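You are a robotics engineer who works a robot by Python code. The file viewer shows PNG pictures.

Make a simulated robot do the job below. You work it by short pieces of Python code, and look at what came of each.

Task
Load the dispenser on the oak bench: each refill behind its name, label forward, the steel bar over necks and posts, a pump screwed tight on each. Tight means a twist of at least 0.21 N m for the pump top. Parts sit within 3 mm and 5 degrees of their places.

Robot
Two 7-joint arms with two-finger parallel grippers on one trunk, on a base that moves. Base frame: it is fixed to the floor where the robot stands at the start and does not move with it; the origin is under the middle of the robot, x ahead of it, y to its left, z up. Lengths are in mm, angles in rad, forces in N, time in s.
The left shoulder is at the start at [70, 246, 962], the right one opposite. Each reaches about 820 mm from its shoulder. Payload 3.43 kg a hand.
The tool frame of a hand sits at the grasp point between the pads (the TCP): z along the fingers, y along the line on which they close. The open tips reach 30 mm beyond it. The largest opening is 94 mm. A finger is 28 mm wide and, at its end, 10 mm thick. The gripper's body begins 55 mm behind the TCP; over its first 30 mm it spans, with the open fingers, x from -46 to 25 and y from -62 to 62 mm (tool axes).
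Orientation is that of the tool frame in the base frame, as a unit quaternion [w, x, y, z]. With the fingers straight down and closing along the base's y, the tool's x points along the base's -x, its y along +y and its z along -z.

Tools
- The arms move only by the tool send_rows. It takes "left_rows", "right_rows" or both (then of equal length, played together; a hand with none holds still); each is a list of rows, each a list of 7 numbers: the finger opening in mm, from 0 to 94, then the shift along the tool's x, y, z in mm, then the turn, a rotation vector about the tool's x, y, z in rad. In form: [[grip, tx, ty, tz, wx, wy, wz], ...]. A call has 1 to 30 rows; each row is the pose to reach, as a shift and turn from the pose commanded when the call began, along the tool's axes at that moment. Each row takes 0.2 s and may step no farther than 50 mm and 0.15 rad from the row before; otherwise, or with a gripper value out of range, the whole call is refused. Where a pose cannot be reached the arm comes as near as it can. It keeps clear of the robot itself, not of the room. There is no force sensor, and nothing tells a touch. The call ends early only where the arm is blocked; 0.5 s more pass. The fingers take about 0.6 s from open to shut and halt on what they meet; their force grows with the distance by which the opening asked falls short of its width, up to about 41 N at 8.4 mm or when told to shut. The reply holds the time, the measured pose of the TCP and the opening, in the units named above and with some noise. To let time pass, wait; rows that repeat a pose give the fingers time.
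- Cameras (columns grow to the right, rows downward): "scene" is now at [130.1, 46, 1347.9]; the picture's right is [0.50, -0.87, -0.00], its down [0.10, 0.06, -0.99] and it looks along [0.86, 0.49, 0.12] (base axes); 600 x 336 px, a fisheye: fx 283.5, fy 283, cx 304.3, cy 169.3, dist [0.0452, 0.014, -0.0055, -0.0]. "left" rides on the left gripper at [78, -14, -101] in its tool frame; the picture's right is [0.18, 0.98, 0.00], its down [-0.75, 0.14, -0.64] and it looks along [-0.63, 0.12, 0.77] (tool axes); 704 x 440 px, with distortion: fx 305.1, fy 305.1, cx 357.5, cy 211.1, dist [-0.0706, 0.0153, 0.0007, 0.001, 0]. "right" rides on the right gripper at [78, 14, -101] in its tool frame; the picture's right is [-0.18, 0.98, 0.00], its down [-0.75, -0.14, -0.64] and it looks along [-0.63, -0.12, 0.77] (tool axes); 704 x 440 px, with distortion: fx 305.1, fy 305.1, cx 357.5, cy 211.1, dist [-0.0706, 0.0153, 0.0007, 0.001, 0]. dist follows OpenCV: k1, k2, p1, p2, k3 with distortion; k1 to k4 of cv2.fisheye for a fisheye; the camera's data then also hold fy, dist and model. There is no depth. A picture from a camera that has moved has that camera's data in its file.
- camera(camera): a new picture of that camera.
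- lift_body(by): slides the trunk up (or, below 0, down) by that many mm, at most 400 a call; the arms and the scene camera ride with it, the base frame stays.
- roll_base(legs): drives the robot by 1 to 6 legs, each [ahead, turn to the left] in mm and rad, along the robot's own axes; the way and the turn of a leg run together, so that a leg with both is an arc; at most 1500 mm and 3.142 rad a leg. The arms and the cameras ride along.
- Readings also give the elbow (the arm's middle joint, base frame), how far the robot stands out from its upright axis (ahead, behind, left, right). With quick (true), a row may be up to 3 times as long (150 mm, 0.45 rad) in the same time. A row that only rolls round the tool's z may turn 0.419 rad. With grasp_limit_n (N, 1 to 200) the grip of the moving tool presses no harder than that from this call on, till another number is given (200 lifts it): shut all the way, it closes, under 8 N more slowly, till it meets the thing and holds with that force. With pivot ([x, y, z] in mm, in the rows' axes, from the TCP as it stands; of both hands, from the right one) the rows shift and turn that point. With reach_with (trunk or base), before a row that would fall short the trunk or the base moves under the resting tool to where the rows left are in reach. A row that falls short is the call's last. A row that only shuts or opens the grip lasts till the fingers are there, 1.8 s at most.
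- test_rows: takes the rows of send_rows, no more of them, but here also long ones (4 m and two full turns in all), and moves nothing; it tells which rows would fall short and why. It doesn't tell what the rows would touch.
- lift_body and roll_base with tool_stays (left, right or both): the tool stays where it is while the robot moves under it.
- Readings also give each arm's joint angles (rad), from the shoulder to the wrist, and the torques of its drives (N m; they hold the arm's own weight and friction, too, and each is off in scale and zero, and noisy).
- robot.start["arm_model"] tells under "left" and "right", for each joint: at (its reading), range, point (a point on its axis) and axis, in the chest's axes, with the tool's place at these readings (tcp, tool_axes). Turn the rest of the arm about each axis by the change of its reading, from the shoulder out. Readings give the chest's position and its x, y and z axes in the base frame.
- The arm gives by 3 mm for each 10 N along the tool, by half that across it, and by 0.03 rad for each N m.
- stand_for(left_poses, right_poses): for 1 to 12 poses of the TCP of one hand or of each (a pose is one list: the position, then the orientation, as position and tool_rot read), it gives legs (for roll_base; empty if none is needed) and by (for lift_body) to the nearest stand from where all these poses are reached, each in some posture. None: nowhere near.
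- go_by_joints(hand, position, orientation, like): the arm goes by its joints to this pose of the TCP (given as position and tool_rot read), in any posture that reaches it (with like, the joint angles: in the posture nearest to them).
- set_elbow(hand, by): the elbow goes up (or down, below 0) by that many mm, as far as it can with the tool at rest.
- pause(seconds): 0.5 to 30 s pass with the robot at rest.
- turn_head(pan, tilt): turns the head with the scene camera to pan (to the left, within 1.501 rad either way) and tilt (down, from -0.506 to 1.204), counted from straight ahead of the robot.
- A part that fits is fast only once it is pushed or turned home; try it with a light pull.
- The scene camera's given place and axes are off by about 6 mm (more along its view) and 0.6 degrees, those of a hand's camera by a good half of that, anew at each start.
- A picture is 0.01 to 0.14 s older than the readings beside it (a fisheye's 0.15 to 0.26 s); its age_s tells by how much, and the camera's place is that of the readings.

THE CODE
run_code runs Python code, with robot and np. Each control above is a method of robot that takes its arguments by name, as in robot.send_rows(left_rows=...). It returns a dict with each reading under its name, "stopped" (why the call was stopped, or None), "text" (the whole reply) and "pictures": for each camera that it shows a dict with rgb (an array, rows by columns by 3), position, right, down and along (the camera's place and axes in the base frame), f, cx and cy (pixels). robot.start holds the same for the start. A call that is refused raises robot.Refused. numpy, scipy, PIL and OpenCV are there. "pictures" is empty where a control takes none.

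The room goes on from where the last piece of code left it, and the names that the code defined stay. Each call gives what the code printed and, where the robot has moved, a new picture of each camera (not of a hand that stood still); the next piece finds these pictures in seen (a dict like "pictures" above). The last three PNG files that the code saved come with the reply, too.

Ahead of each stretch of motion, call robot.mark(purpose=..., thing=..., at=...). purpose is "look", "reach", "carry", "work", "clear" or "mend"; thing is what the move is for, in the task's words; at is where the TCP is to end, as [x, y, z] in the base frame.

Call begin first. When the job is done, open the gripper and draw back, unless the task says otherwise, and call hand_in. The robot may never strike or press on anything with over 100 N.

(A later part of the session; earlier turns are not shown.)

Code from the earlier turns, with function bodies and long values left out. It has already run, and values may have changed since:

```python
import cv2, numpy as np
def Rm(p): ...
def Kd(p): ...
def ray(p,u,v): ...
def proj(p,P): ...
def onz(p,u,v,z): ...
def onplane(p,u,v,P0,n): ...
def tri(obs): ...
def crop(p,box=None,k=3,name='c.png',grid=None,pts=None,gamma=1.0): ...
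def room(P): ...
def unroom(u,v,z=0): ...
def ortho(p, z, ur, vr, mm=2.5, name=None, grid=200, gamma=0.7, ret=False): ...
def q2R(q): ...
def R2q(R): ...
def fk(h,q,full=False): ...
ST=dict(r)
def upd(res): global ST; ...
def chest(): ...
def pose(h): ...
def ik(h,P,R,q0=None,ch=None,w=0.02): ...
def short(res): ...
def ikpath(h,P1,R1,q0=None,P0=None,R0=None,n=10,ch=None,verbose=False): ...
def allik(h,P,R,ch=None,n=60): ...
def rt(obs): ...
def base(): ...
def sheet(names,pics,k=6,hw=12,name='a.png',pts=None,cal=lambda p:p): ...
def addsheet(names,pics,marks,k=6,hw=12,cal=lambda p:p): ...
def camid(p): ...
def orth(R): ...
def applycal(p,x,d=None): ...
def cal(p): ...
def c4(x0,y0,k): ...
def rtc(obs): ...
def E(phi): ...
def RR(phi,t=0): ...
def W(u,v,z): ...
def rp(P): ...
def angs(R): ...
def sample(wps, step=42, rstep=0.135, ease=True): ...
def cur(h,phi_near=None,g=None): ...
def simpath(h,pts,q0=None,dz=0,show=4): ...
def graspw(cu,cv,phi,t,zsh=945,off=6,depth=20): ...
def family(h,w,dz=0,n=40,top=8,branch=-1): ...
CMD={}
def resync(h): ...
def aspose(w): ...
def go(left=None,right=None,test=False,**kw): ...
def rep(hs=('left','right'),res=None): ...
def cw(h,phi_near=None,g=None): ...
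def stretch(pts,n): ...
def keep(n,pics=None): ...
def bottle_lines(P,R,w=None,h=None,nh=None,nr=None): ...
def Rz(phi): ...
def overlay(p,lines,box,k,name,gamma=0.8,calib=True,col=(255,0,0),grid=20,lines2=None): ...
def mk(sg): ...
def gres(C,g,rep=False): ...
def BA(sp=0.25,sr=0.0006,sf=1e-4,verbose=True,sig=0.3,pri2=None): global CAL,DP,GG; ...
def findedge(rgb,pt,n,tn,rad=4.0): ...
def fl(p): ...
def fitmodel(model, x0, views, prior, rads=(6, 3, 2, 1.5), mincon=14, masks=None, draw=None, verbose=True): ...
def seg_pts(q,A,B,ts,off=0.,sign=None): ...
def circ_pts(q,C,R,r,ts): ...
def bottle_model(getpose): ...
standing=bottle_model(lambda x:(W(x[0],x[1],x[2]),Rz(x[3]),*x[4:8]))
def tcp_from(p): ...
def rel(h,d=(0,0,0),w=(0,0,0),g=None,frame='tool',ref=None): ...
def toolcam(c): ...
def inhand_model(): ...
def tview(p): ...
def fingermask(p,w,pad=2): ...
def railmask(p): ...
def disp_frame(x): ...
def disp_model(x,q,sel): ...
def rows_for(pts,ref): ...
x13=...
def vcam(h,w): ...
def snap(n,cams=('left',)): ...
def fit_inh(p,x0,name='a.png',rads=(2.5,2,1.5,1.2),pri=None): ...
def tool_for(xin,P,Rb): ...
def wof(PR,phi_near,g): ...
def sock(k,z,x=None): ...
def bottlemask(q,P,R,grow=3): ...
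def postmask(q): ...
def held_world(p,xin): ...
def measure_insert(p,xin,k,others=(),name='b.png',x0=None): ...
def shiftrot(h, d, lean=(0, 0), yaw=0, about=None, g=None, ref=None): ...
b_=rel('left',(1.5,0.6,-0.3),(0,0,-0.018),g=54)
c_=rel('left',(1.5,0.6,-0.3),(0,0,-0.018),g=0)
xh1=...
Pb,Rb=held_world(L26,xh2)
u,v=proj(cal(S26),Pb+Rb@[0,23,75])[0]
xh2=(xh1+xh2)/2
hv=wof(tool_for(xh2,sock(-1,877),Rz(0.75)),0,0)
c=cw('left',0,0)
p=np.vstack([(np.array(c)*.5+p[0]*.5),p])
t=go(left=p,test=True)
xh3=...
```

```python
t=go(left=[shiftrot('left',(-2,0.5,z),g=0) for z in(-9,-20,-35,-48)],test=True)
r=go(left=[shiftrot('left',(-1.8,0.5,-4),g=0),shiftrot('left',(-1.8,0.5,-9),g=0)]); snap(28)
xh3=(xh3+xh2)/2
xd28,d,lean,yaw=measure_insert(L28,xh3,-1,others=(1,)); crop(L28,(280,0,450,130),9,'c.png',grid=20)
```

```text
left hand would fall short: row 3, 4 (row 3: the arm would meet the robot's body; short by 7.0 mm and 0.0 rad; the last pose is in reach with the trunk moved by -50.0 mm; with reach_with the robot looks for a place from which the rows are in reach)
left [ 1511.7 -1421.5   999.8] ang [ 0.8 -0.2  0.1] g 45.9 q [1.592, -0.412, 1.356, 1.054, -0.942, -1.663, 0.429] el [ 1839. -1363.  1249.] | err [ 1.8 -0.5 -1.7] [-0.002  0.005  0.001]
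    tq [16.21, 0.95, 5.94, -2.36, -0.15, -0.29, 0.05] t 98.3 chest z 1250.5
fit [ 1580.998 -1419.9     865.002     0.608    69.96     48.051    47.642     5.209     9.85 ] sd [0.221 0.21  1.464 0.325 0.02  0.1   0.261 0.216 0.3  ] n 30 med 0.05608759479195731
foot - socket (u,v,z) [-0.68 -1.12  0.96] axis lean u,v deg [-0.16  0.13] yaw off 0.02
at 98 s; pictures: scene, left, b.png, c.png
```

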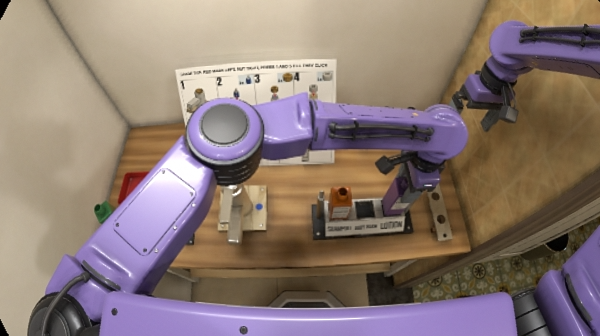

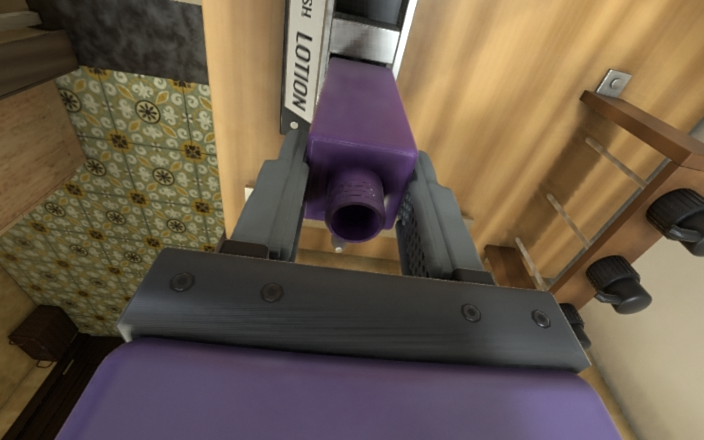

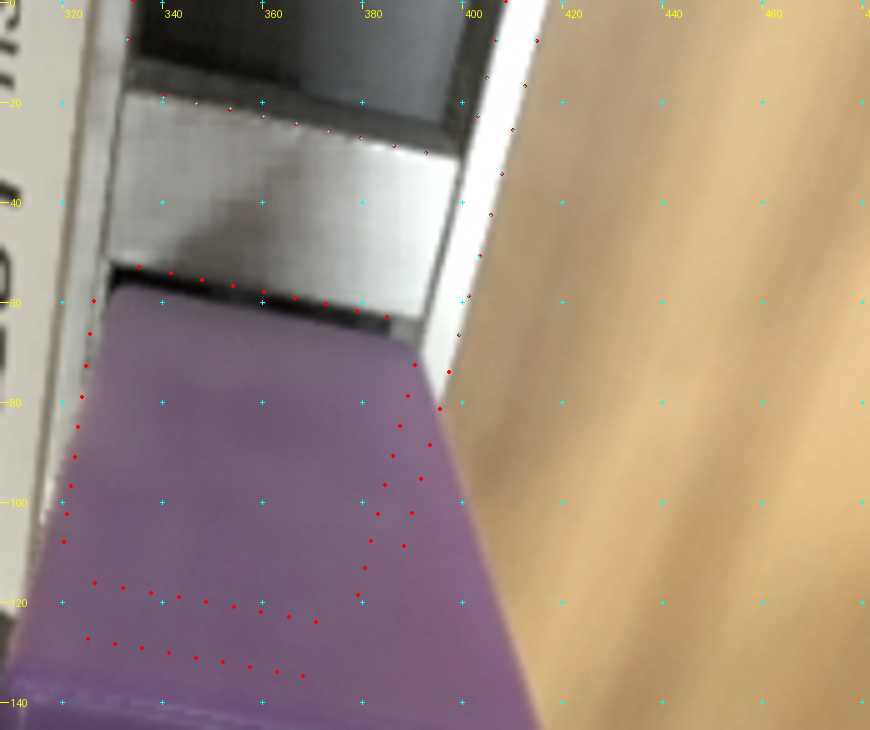

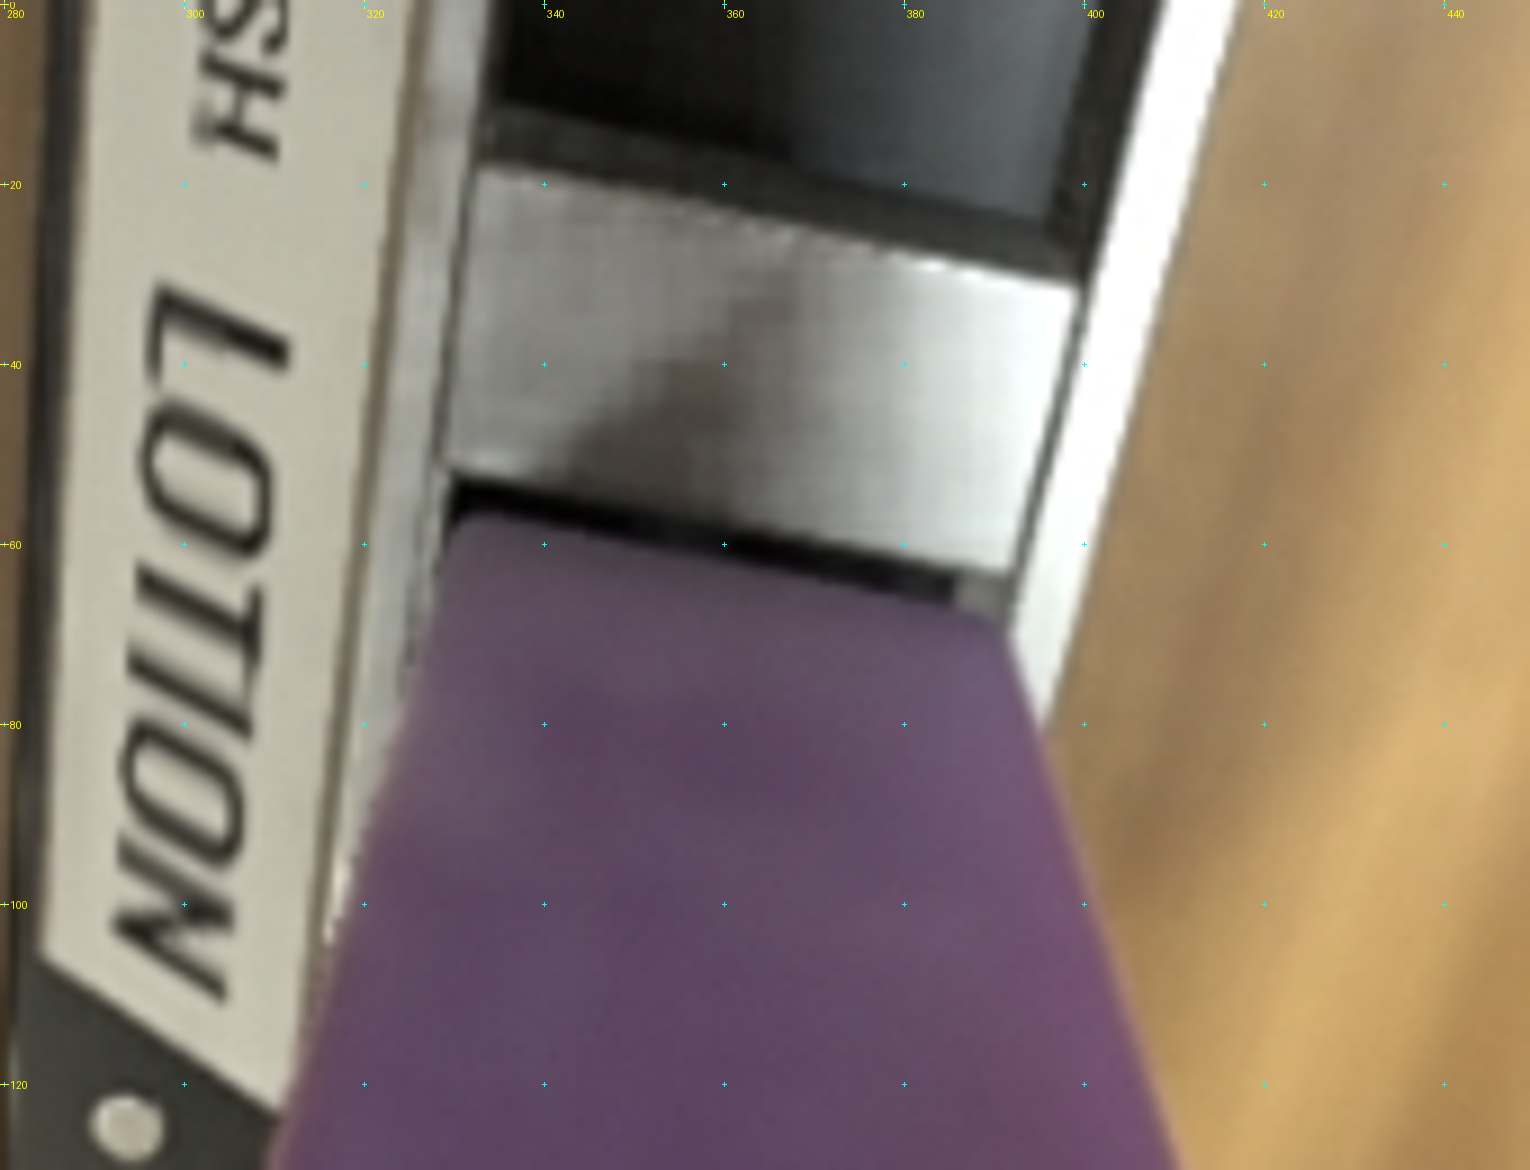

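```python
r=go(left=[shiftrot('left',(0.5,1.0,0.3),g=0)]); snap(29)
xd29,d,lean,yaw=measure_insert(L29,xh3,-1,others=(1,)); crop(L29,(280,0,450,130),9,'c.png',grid=20)
def lift(by,**kw):
    z0=ST['chest position'][2]; r=upd(robot.lift_body(by=by,**kw))
    for h in('left','right'):
        if kw.get('tool_stays') not in(h,'both'): CMD[h]=(CMD[h][0]+[0,0,by],CMD[h][1])
    print('chest',z0,'->',ST['chest position'][2],r['stopped']); rep(); return r
if abs(d[0])<0.8 and abs(d[1])<0.8:
    r=lift(-10); snap(30); xh4=fit_inh(L30,xh3,'a.png'); xd30,d,lean,yaw=measure_insert(L30,xh3,-1,others=(1,)); crop(L30,(280,0,450,130),9,'c.png',grid=20)
```

```text
left [ 1509.  -1420.8   999.9] ang [ 0.8 -0.   0. ] g 45.9 q [1.592, -0.412, 1.356, 1.056, -0.942, -1.662, 0.431] el [ 1839. -1363.  1249.] | err [-1.4 -0.9 -1.9] [0.    0.001 0.001]
    tq [17.08, 0.78, 6.26, -1.92, -0.07, -0.16, 0.03] t 98.9 chest z 1250.5
fit [ 1580.22  -1420.084   865.266     0.603    69.96     48.051    47.668     5.163     9.85 ] sd [0.227 0.218 1.515 0.309 0.02  0.1   0.269 0.214 0.3  ] n 30 med 0.06131779549217973
foot - socket (u,v,z) [-0.77 -0.33  1.02] axis lean u,v deg [-0.15  0.2 ] yaw off 0.09
chest 1250.5 -> 1241.3 None
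left [ 1510.8 -1419.2   990.7] ang [ 0.8 -0.1  0.1] g 45.9 q [1.585, -0.414, 1.354, 1.052, -0.949, -1.66, 0.431] el [ 1836. -1362.  1238.] | err [ 0.4  0.7 -1.1] [-0.003  0.002  0.001]
    tq [16.91, 0.24, 5.75, -1.89, -0.05, -0.22, 0.07] t 99.8 chest z 1241.3
right [ 1377.2 -1511.   1112.4] ang [90.7 -0.1  0.2] g 94.0 q [2.737, 0.302, -0.091, 1.806, -0.01, -1.072, 0.223] el [ 1404. -1231.  1482.] | err [-0.8 -1.   2.4] [-0.004  0.002 -0.002]
    tq [13.6, -3.66, 1.89, -6.03, -0.17, 0.06, 0.05] t 99.8 chest z 1241.3
fit [ -0.203   0.235  10.287   0.003   0.015   0.004  45.321 124.376  23.16   10.139] sd [0.291 0.14  0.401 0.002 0.002 0.007 0.055 0.106 0.116 0.095] n 95 med 0.2527741238863969
fit [ 1582.019 -1419.635   865.407     0.319    69.96     48.05     47.692     5.251     9.85 ] sd [0.229 0.221 1.529 0.294 0.02  0.1   0.282 0.21  0.3  ] n 30 med 0.05769291101050601
foot - socket (u,v,z) [-0.8  -0.11 -8.59] axis lean u,v deg [-0.22  0.23] yaw off 0.28
at 100 s; pictures: scene, right, left, a.png, b.png, c.png
```

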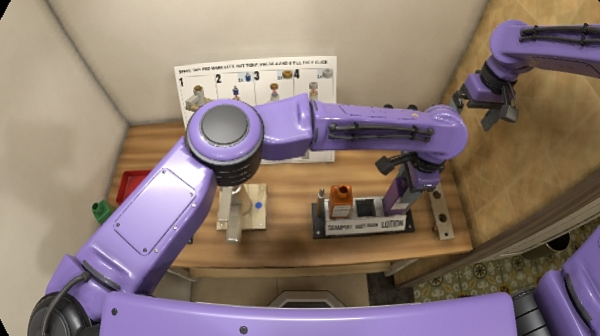

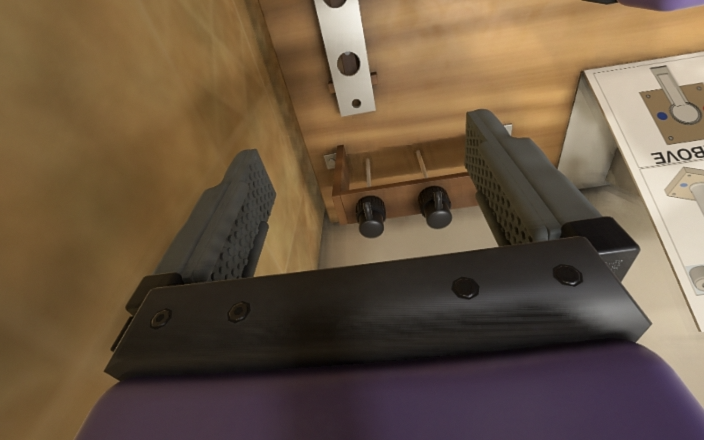

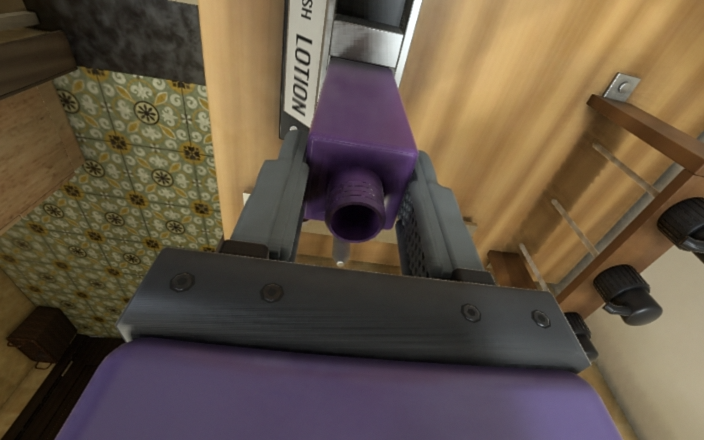

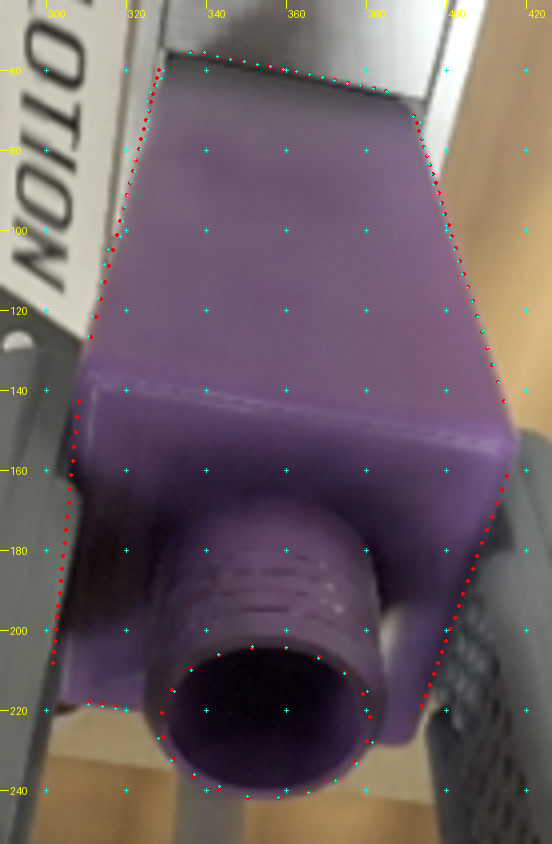

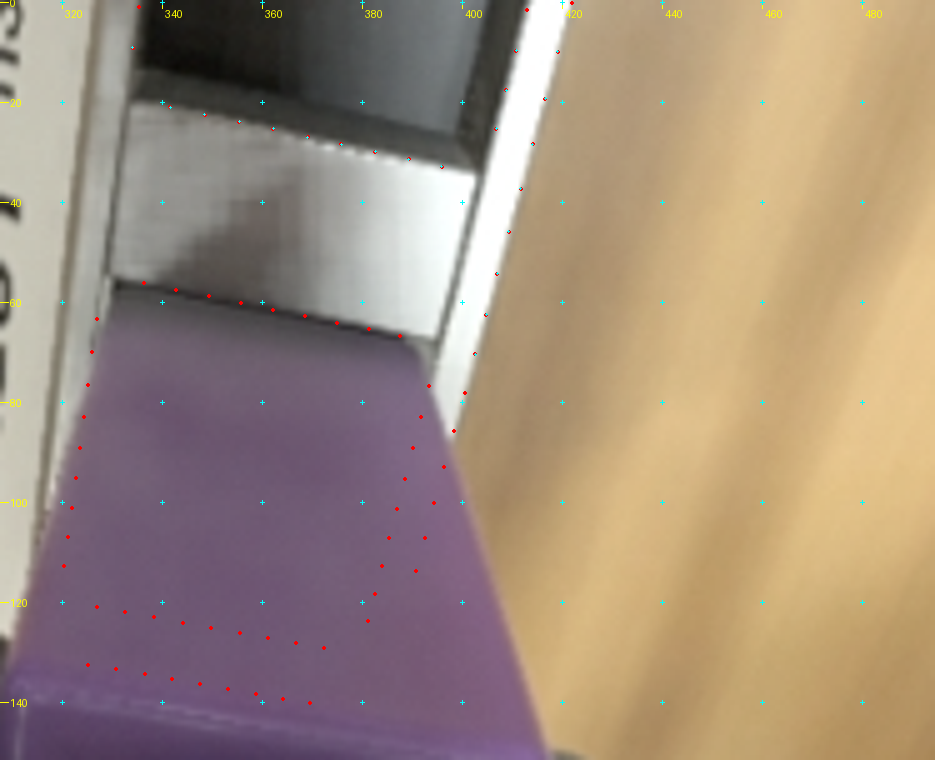

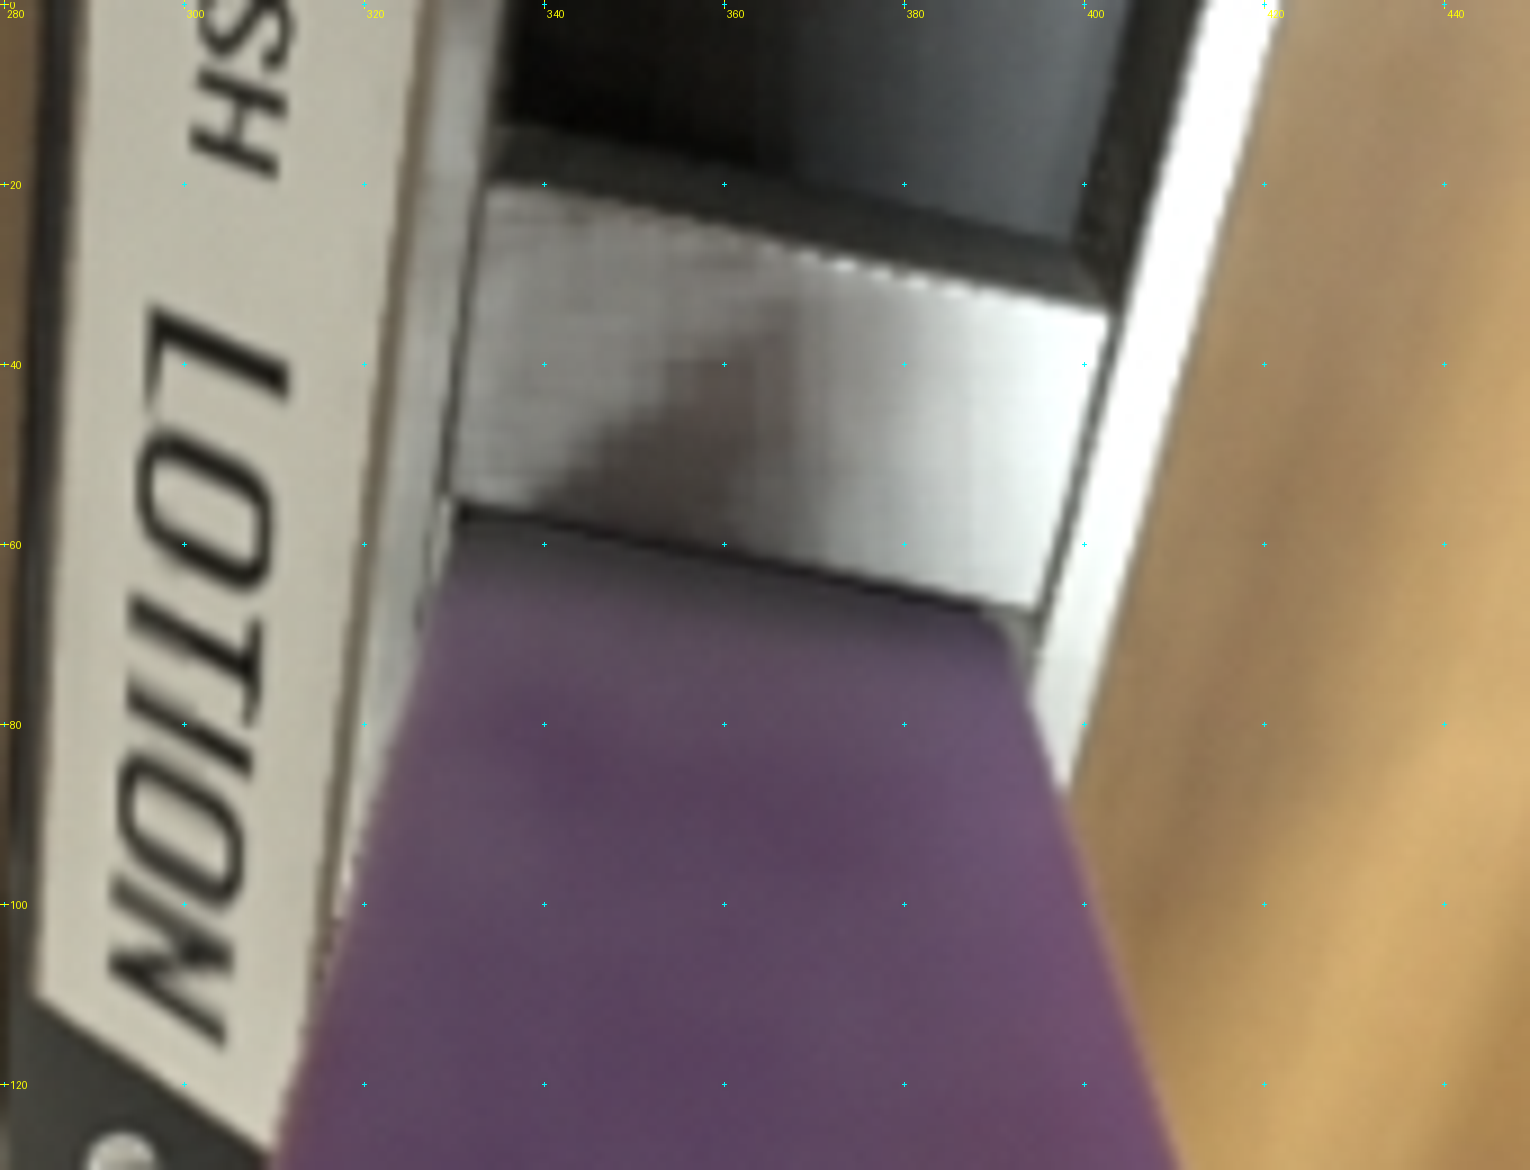

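```python
r=lift(-25); snap(31,('left','scene')); xd31,d,lean,yaw=measure_insert(L31,xh3,-1,others=(1,))
gg=[x13[0],x13[1],953.5,x13[3],0]
c=cw('left',0,60)
p=sample([c,[c[0]+1,c[1],1010,0.8,0,60],[1590,-1430,1062,8,0,62],[1900,-1520,1075,85,0,66],[2120,-1510,1065,165,0,66],[gg[0]-8,gg[1]-12,1020,gg[3],0,66],gg+[66]],rstep=0.148,step=45); print(len(p)); simpath('left',p); t=go(left=p,test=True)
```

```text
chest 1241.3 -> 1215.9 None
left [ 1509.5 -1419.8   966.3] ang [ 0.8 -0.1  0.1] g 45.9 q [1.585, -0.412, 1.36, 1.056, -0.949, -1.665, 0.435] el [ 1836. -1362.  1212.] | err [-0.9  0.2 -0.5] [-0.003  0.002  0.001]
    tq [15.75, 0.16, 6.43, -2.33, -0.02, -0.18, 0.05] t 101.0 chest z 1215.9
right [ 1377.4 -1510.5  1086.2] ang [90.5 -0.   0.1] g 94.0 q [2.742, 0.302, -0.093, 1.806, -0.009, -1.077, 0.225] el [ 1402. -1227.  1457.] | err [-0.6 -0.5  1.2] [-0.002  0.001  0.002]
    tq [13.3, -4.04, 2.28, -6.05, -0.05, 0.09, 0.04] t 101.0 chest z 1215.9
fit [ 1583.216 -1418.953   865.274     0.523    69.96     48.049    47.683     5.224     9.85 ] sd [0.214 0.16  1.274 0.22  0.02  0.1   0.275 0.168 0.3  ] n 34 med 0.05344672916976454
foot - socket (u,v,z) [ -0.68   0.38 -33.53] axis lean u,v deg [-0.33  0.16] yaw off 0.13
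32
   [ 1603. -1432.  1063.    10.     0.] [ 1.66 -0.04  1.59  1.49 -0.85 -1.95  0.8 ] err 0.0 0.0 el [ 1937. -1400.  1242.]
   [ 1754. -1482.  1072.    42.     0.] [ 1.75  0.45  1.52  1.79 -0.81 -1.89  1.14] err 0.0 0.0 el [ 2076. -1388.  1262.]
   [ 1869. -1517.  1075.    75.     0.] [ 1.83  0.76  1.42  1.86 -0.79 -1.87  1.46] err 0.0 0.0 el [ 2157. -1345.  1270.]
   [ 1973. -1519.  1074.   109.     0.] [ 1.91  1.04  1.31  1.92 -0.8  -1.88  1.82] err 0.0 0.0 el [ 2216. -1287.  1267.]
   [ 2063. -1515.  1070.   142.     0.] [ 1.98  1.25  1.23  1.91 -0.82 -1.92  2.21] err 0.0 0.0 el [ 2249. -1235.  1254.]
   [ 2145. -1502.  1062.   176.     0.] [ 2.03  1.43  1.18  1.87 -0.85 -1.97  2.61] err 0.0 0.0 el [ 2267. -1190.  1236.]
   [ 2214. -1448.  1048.   209.     0.] [ 1.19  1.71  1.98  1.94 -0.89 -1.93  2.98] err 0.2 0.002 el [ 2278. -1117.  1232.]
   [ 2262. -1390.   954.   224.     0.] [ 0.85  1.91  1.93  1.97 -1.09 -1.39  2.86] err 0.0 0.0 el [ 2271. -1079.  1270.]
every row is in reach
at 101 s; pictures: scene, right, left, b.png
```

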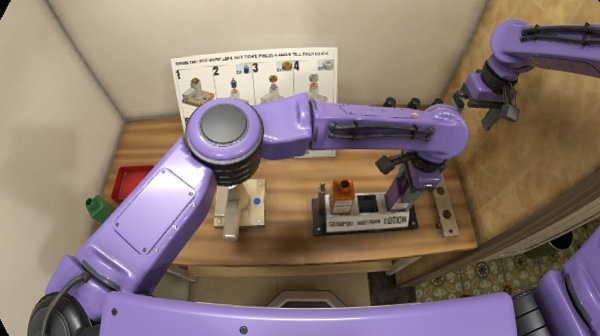

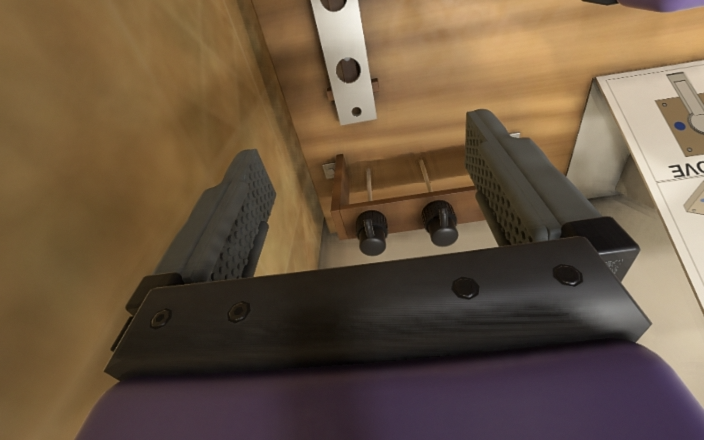

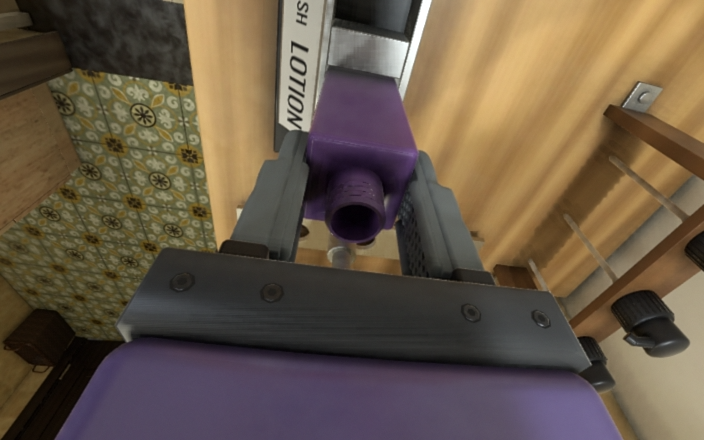

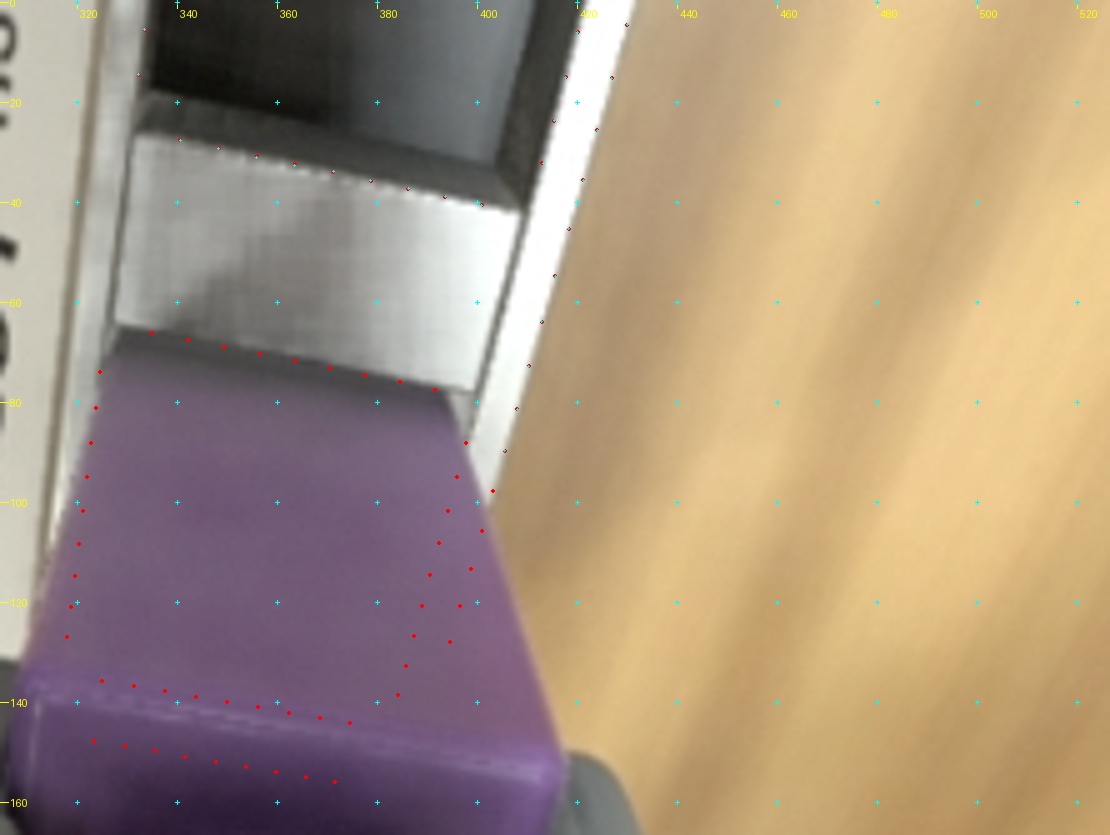

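```python
def simjoint(h,q0,q1,n=8):
    c,C=chest()
    for s_ in np.linspace(0,1,n+1):
        q=np.array(q0)*(1-s_)+np.array(q1)*s_; P,R,pts=fk(h,q,True); Pw=c+C@P; Rw=C@R
        print(np.round(rp(Pw)),np.round(angs(Rw)),'tip z',round(min((Pw+Rw@[x,y,30])[2] for x in(-14,14) for y in(-45,45))),'el',np.round(rp(c+C@pts[3])),'wrist',np.round(rp(c+C@pts[5])))
qa=simpath('left',sample([c,[c[0]+1,c[1],1010,0.8,0,60],[1560,-1425,1085,0.8,0,62]]))
tgt=[2215,-1425,1060,224,0]
qb,e,a_=ik('left',W(*tgt[:3]),RR(*tgt[3:5]),[2.55,0.15,-0.65,2.0,0.25,-1.0,1.9]); print(qb,e,a_)
simjoint('left',qa,qb)
simpath('left',sample([tgt+[66],[gg[0]-8,gg[1]-8,1015,gg[3],0,66],gg+[66]]),q0=qb,show=2)
```

```text
[ 1544. -1423.  1071.     1.     0.] [ 1.64 -0.25  1.64  1.25 -0.86 -2.01  0.65] err 0.0 0.0 el [ 1877. -1383.  1237.]
   [ 1560. -1425.  1085.     1.     0.] [ 1.67 -0.2   1.65  1.31 -0.82 -2.03  0.67] err 0.0 0.0 el [ 1892. -1388.  1246.]
[ 2.799  0.182 -0.655  2.009  0.332 -0.88   1.857] 0.0030956411729900933 3.5031152528304315e-05
[ 1560. -1425.  1085.] [1. 0. 0.] tip z 1055 el [ 1892. -1388.  1246.] wrist [ 1560. -1425.  1275.]
[ 1611. -1425.  1033.] [ 15. -10.   1.] tip z 1000 el [ 1906. -1387.  1277.] wrist [ 1578. -1430.  1220.]
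[ 1686. -1441.   993.] [ 35. -18.   6.] tip z 956 el [ 1923. -1383.  1309.] wrist [ 1625. -1457.  1173.]
[ 1776. -1463.   973.] [ 62. -21.  15.] tip z 930 el [ 1942. -1373.  1341.] wrist [ 1700. -1497.  1144.]
[ 1871. -1480.   974.] [ 92. -17.  23.] tip z 926 el [ 1963. -1358.  1374.] wrist [ 1797. -1533.  1140.]
[ 1966. -1488.   989.] [123.  -7.  26.] tip z 941 el [ 1985. -1336.  1405.] wrist [ 1907. -1551.  1158.]
[ 2055. -1483.  1013.] [155.   2.  21.] tip z 968 el [ 2008. -1308.  1432.] wrist [ 2021. -1540.  1190.]
[ 2139. -1462.  1038.] [189.   5.  10.] tip z 1000 el [ 2031. -1273.  1456.] wrist [ 2127. -1497.  1225.]
[ 2215. -1425.  1060.] [224.  -0.   0.] tip z 1030 el [ 2053. -1233.  1473.] wrist [ 2215. -1425.  1250.]
   [ 2247. -1403.  1029.   224.     0.] [ 2.77  0.29 -0.73  2.    0.28 -0.79  1.75] err 0.0 0.0 el [ 2083. -1238.  1461.]
   [ 2261. -1391.   974.   224.     0.] [ 2.67  0.41 -0.72  1.99  0.23 -0.63  1.67] err 0.0 0.0 el [ 2115. -1256.  1436.]
   [ 2262. -1390.   954.   224.     0.] [ 2.62  0.45 -0.7   1.97  0.21 -0.57  1.65] err 0.0 0.0 el [ 2125. -1264.  1424.]
at 101 s; pictures: none, as the robot has not moved
```

```python
robot.mark(purpose="clear",thing="purple LOTION refill",at=list(W(1590,-1430,1062)))
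r=go(left=[rel('left',g=58)])
p=sample([cw('left',0,58),[c[0]+1,c[1],1010,0.8,0,60],[1590,-1430,1062,8,0,62],[1790,-1500,1075,55,0,66],[1930,-1530,1075,95,0,66]],rstep=0.148,step=45)
r=go(left=p)
robot.mark(purpose="reach",thing="green refill",at=list(W(*gg[:3])))
r=upd(robot.set_elbow(hand='left',by=200)); rep(['left'])
c=cw('left',95,66)
p=sample([c,[2120,-1510,1065,165,0,66],[gg[0]-8,gg[1]-12,1020,gg[3],0,66],[gg[0]-1,gg[1]-1,995,gg[3],0,66]],rstep=0.148,step=45); print(len(p)); simpath('left',p); t=go(left=p,test=True)
```

```text
left [ 1509.3 -1420.1   966.1] ang [ 0.7 -0.   0. ] g 57.9 q [1.585, -0.414, 1.36, 1.051, -0.948, -1.667, 0.433] el [ 1837. -1364.  1212.] | err [-1.1 -0.2 -0.7] [0.    0.001 0.003]
    tq [14.7, -0.1, 4.89, -1.99, -0.07, -0.16, 0.0] t 101.7 chest z 1215.9
left [ 1930.1 -1528.5  1074.6] ang [94.9  0.1 -0.2] g 65.6 q [2.107, 0.855, 1.084, 1.866, -0.745, -1.691, 1.538] el [ 2180. -1311.  1310.] | err [ 0.1  1.5 -0.4] [ 0.004 -0.001  0.001]
    tq [16.55, -2.14, 6.23, -3.2, -0.08, -0.21, 0.07] t 105.2 chest z 1213.5
left [ 1931.  -1528.9  1074.8] ang [94.9  0.2 -0.2] g 65.6 q [2.698, 0.08, 0.168, 1.866, 0.079, -0.997, 0.628] el [ 2001. -1265.  1466.] | err [ 1.   1.1 -0.2] [ 0.003 -0.003  0.001]
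    tq [15.03, -0.06, 0.44, -8.01, -0.08, -0.24, -0.01] t 107.3 chest z 1214.0
18
   [ 2011. -1526.  1073.   123.     0.] [ 2.73  0.09 -0.05  1.89  0.17 -0.97  0.85] err 0.0 0.0 el [ 2011. -1259.  1466.]
   [ 2096. -1515.  1067.   156.     0.] [ 2.72  0.1  -0.29  1.89  0.29 -0.96  1.11] err 0.0 0.0 el [ 2021. -1261.  1464.]
   [ 2167. -1488.  1059.   188.     0.] [ 2.69  0.11 -0.49  1.89  0.41 -0.94  1.38] err 0.0 0.0 el [ 2029. -1266.  1460.]
   [ 2233. -1427.  1036.   220.     0.] [ 2.67  0.15 -0.72  1.97  0.52 -0.86  1.6 ] err 0.0 0.0 el [ 2047. -1267.  1455.]
   [ 2261. -1391.   995.   224.     0.] [ 2.63  0.27 -0.78  2.    0.5  -0.72  1.5 ] err 0.0 0.0 el [ 2081. -1271.  1442.]
every row is in reach
at 107 s; pictures: scene, left
```

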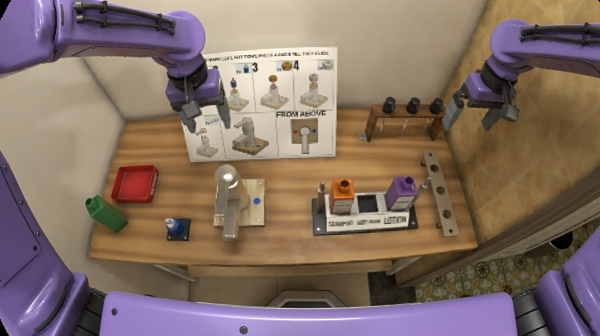

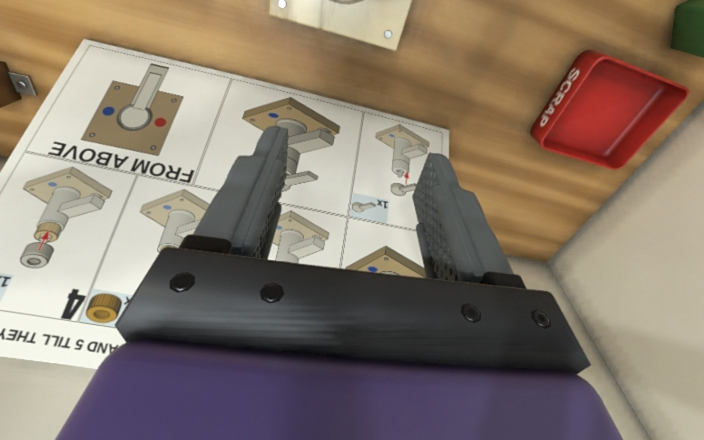

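```python
keep(32)
x13=fitmodel(standing,[*x13[:4],45.35,124.35,147.4,9.4],[cal(S32),cal(S13),cal(S26)],[5,5,.3,10,.1,.1,.3,.2],rads=(3,2,1.5))
gg=[x13[0],x13[1],954,x13[3],0]
p=sample([c,[2120,-1510,1065,165,0,66],[gg[0]-8,gg[1]-12,1020,gg[3],0,66],[gg[0]-1,gg[1]-1,995,gg[3],0,66],gg+[66]],rstep=0.148,step=42)
r=go(left=p); snap(33)
xh=fit_inh(L33,[0,0,9.5,0,0,0,45.35,124.35,23.1,9.6],'b.png',rads=(7,5,3,2,1.5),pri=[4,4,4,.007,.007,.04,.05,.1,.1,.1])
```

```text
fit [ 2261.925 -1389.56    820.263   224.711    45.31    124.344   147.4       9.4  ] sd [0.473 0.265 0.303 0.838 0.122 0.1   0.3   0.2  ] n 84 med 0.1389143264411564
left [ 2262.  -1388.4   953.5] ang [224.9   0.   -0.3] g 65.6 q [2.534, 0.351, -0.742, 1.979, 0.518, -0.599, 1.431] el [ 2098. -1286.  1417.] | err [ 0.1  1.2 -0.5] [ 0.006 -0.    -0.003]
    tq [10.98, -9.85, -1.94, -5.86, -0.13, -0.14, -0.05] t 111.6 chest z 1215.4
fit [  1.042   0.947   9.206   0.001  -0.      0.013  45.342 124.363  23.072   9.805] sd [0.175 0.054 0.233 0.001 0.001 0.004 0.052 0.102 0.109 0.084] n 137 med 0.21589556420663683
at 112 s; pictures: scene, left, b.png
```

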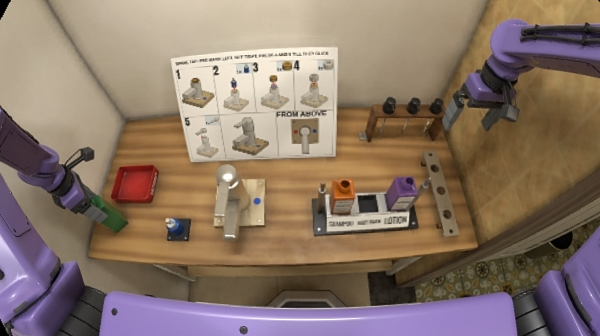

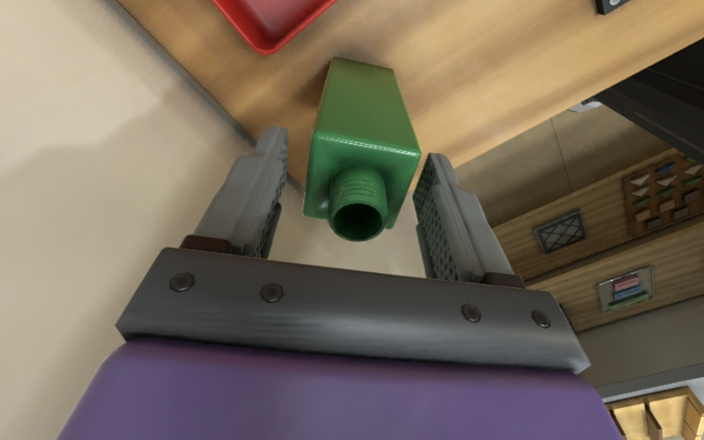

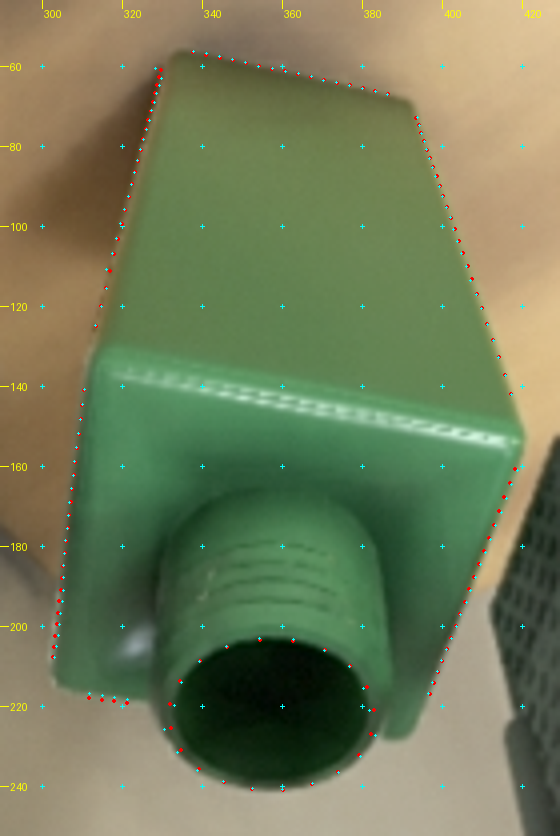

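```python
b_=rel('left',(0.9,0.9,0.5),(0,0,0.012),g=54); c_=rel('left',(0.9,0.9,0.5),(0,0,0.012),g=0)
r=go(left=[b_,c_]); snap(34); xh0=fit_inh(L34,[0.1,0,8.7,0,0,0,45.35,124.35,23.1,9.7],'a.png',rads=(3,2,1.5,1.2))
robot.mark(purpose="carry",thing="green refill",at=list(W(1582,-1420,965)))
if 44<ST['left_grip_width']<47:
    r=go(left=[rel('left',(0,0,z),g=0,frame='room') for z in(5,12,22)]); snap(35)
    xh1=fit_inh(L35,xh0,'b.png',rads=(3,2,1.5,1.2))
    c=cw('left',224,0)
    p=sample([c,[c[0]-15,c[1]-25,1020,218,0,0],[2190,-1475,1075,190,0,0],[2070,-1540,1140,138,0,0],[1890,-1520,1165,66,0,0],[1700,-1430,1175,5,0,0],[1660,-1420,1175,0.7,0,0]],step=40,rstep=0.148); print(len(p)); simpath('left',p); t=go(left=p,test=True)
```

```text
left [ 2262.6 -1387.9   953.4] ang [224.2   0.1  -0.1] g 45.8 q [2.536, 0.351, -0.738, 1.981, 0.515, -0.597, 1.422] el [ 2098. -1288.  1422.] | err [ 2.   1.7 -0.1] [ 0.001 -0.001 -0.003]
    tq [10.9, -9.46, -1.54, -6.12, -0.16, -0.29, 0.06] t 112.7 chest z 1215.4
fit [  0.487  -0.07    9.164   0.      0.002   0.007  45.34  124.351  23.184   9.871] sd [0.245 0.115 0.392 0.001 0.002 0.006 0.053 0.1   0.305 0.087] n 95 med 0.15085810606196137
left [ 2260.1 -1387.5   975.1] ang [224.1   0.    0. ] g 45.8 q [2.585, 0.304, -0.766, 2.0, 0.52, -0.656, 1.447] el [ 2084. -1278.  1432.] | err [-0.6  2.1 -0.4] [ 0.     0.    -0.001]
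    tq [12.7, -11.39, -1.99, -6.64, -0.06, -0.24, 0.08] t 113.7 chest z 1215.4
fit [  0.474  -0.037   9.249   0.001   0.002   0.015  45.335 124.349  23.237   9.891] sd [0.216 0.118 0.301 0.001 0.001 0.006 0.05  0.1   0.137 0.067] n 95 med 0.11895613483800578
29
   [ 2210. -1457.  1060.   200.     0.] [ 2.69  0.14 -0.63  1.91  0.47 -0.94  1.43] err 0.0 0.0 el [ 2038. -1261.  1461.]
   [ 2138. -1514.  1110.   167.     0.] [ 2.75  0.1  -0.4   1.8   0.39 -1.11  1.22] err 0.0 0.0 el [ 2021. -1249.  1471.]
   [ 2059. -1540.  1143.   133.     0.] [ 2.8   0.09 -0.17  1.75  0.3  -1.22  0.95] err 0.0 0.0 el [ 2014. -1240.  1476.]
   [ 1978. -1534.  1156.   100.     0.] [ 2.84  0.11  0.06  1.78  0.21 -1.26  0.65] err 0.0 0.0 el [ 2013. -1228.  1482.]
   [ 1891. -1520.  1165.    66.     0.] [ 2.82  0.12  0.32  1.78  0.13 -1.3   0.36] err 0.0 0.0 el [ 2009. -1232.  1481.]
   [ 1804. -1481.  1172.    33.     0.] [ 2.8   0.12  0.58  1.8   0.06 -1.33  0.08] err 0.0 0.0 el [ 2000. -1236.  1479.]
   [ 1679. -1424.  1175.     3.     0.] [ 2.71 -0.04  0.89  1.68  0.06 -1.38 -0.11] err 0.0 0.0 el [ 1947. -1250.  1470.]
   [ 1660. -1420.  1175.     1.     0.] [ 2.69 -0.09  0.92  1.63  0.07 -1.4  -0.11] err 0.0 0.0 el [ 1933. -1252.  1466.]
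every row is in reach
at 114 s; pictures: scene, left, a.png, b.png
```

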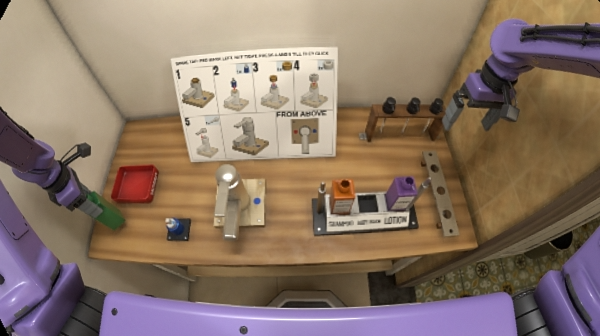

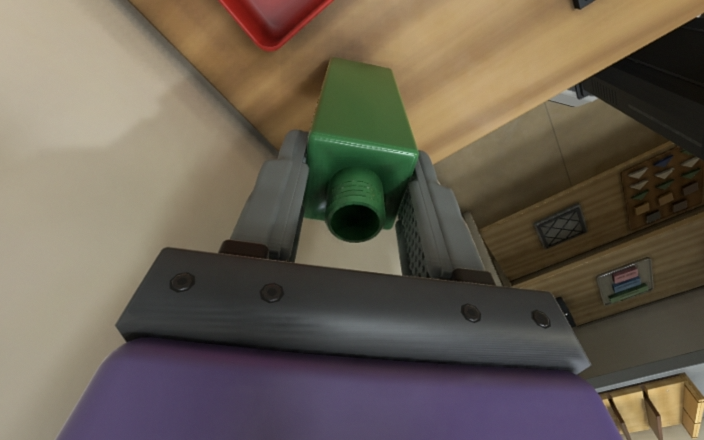

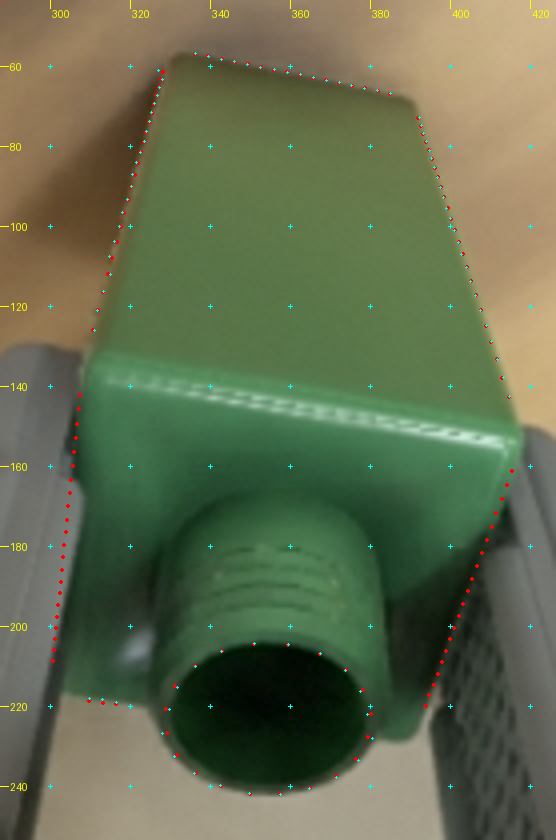

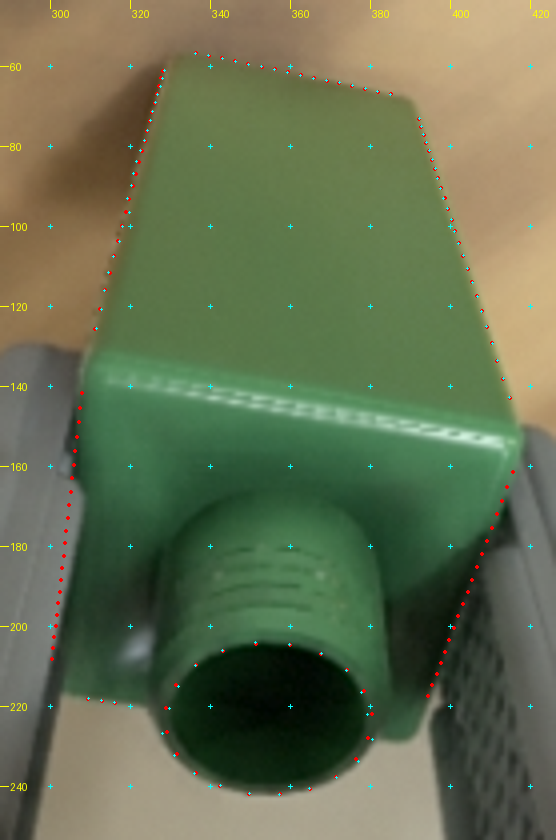

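```python
p=sample([c,[c[0]-15,c[1]-25,1020,218,0,0],[2190,-1475,1075,190,0,0],[2070,-1540,1140,138,0,0],[1890,-1520,1165,68,0,0],[1680,-1435,1165,10,0,0],[1584,-1420,1140,0.75,0,0]],step=40,rstep=0.148); print(len(p)); t=go(left=p,test=True)
if 'every row' in t['text']:
    r=go(left=p); snap(36,('left','scene')); xh2=fit_inh(L36,xh1,'b.png')
    Pb,Rb=held_world(L36,xh2); u,v=proj(cal(S36),Pb+Rb@[0,23,75])[0]; crop(S36,(u-25,v-25,u+25,v+25),18,'a.png')
```

```text
30
every row is in reach
left [ 1583.1 -1420.4  1139.7] ang [0.8 0.2 0.2] g 45.8 q [2.449, -0.25, 1.063, 1.384, -0.098, -1.459, 0.094] el [ 1886. -1296.  1416.] | err [-0.9 -0.4 -0.3] [-0.003 -0.003 -0.001]
    tq [14.29, 12.03, 2.81, -10.6, -0.07, -0.14, 0.03] t 120.8 chest z 1215.4
fit [  0.358  -0.023   9.518  -0.002   0.003   0.008  45.331 124.344  23.288   9.911] sd [0.211 0.11  0.294 0.001 0.001 0.005 0.05  0.1   0.134 0.069] n 95 med 0.1446751893078508
at 121 s; pictures: scene, left, b.png, a.png
```

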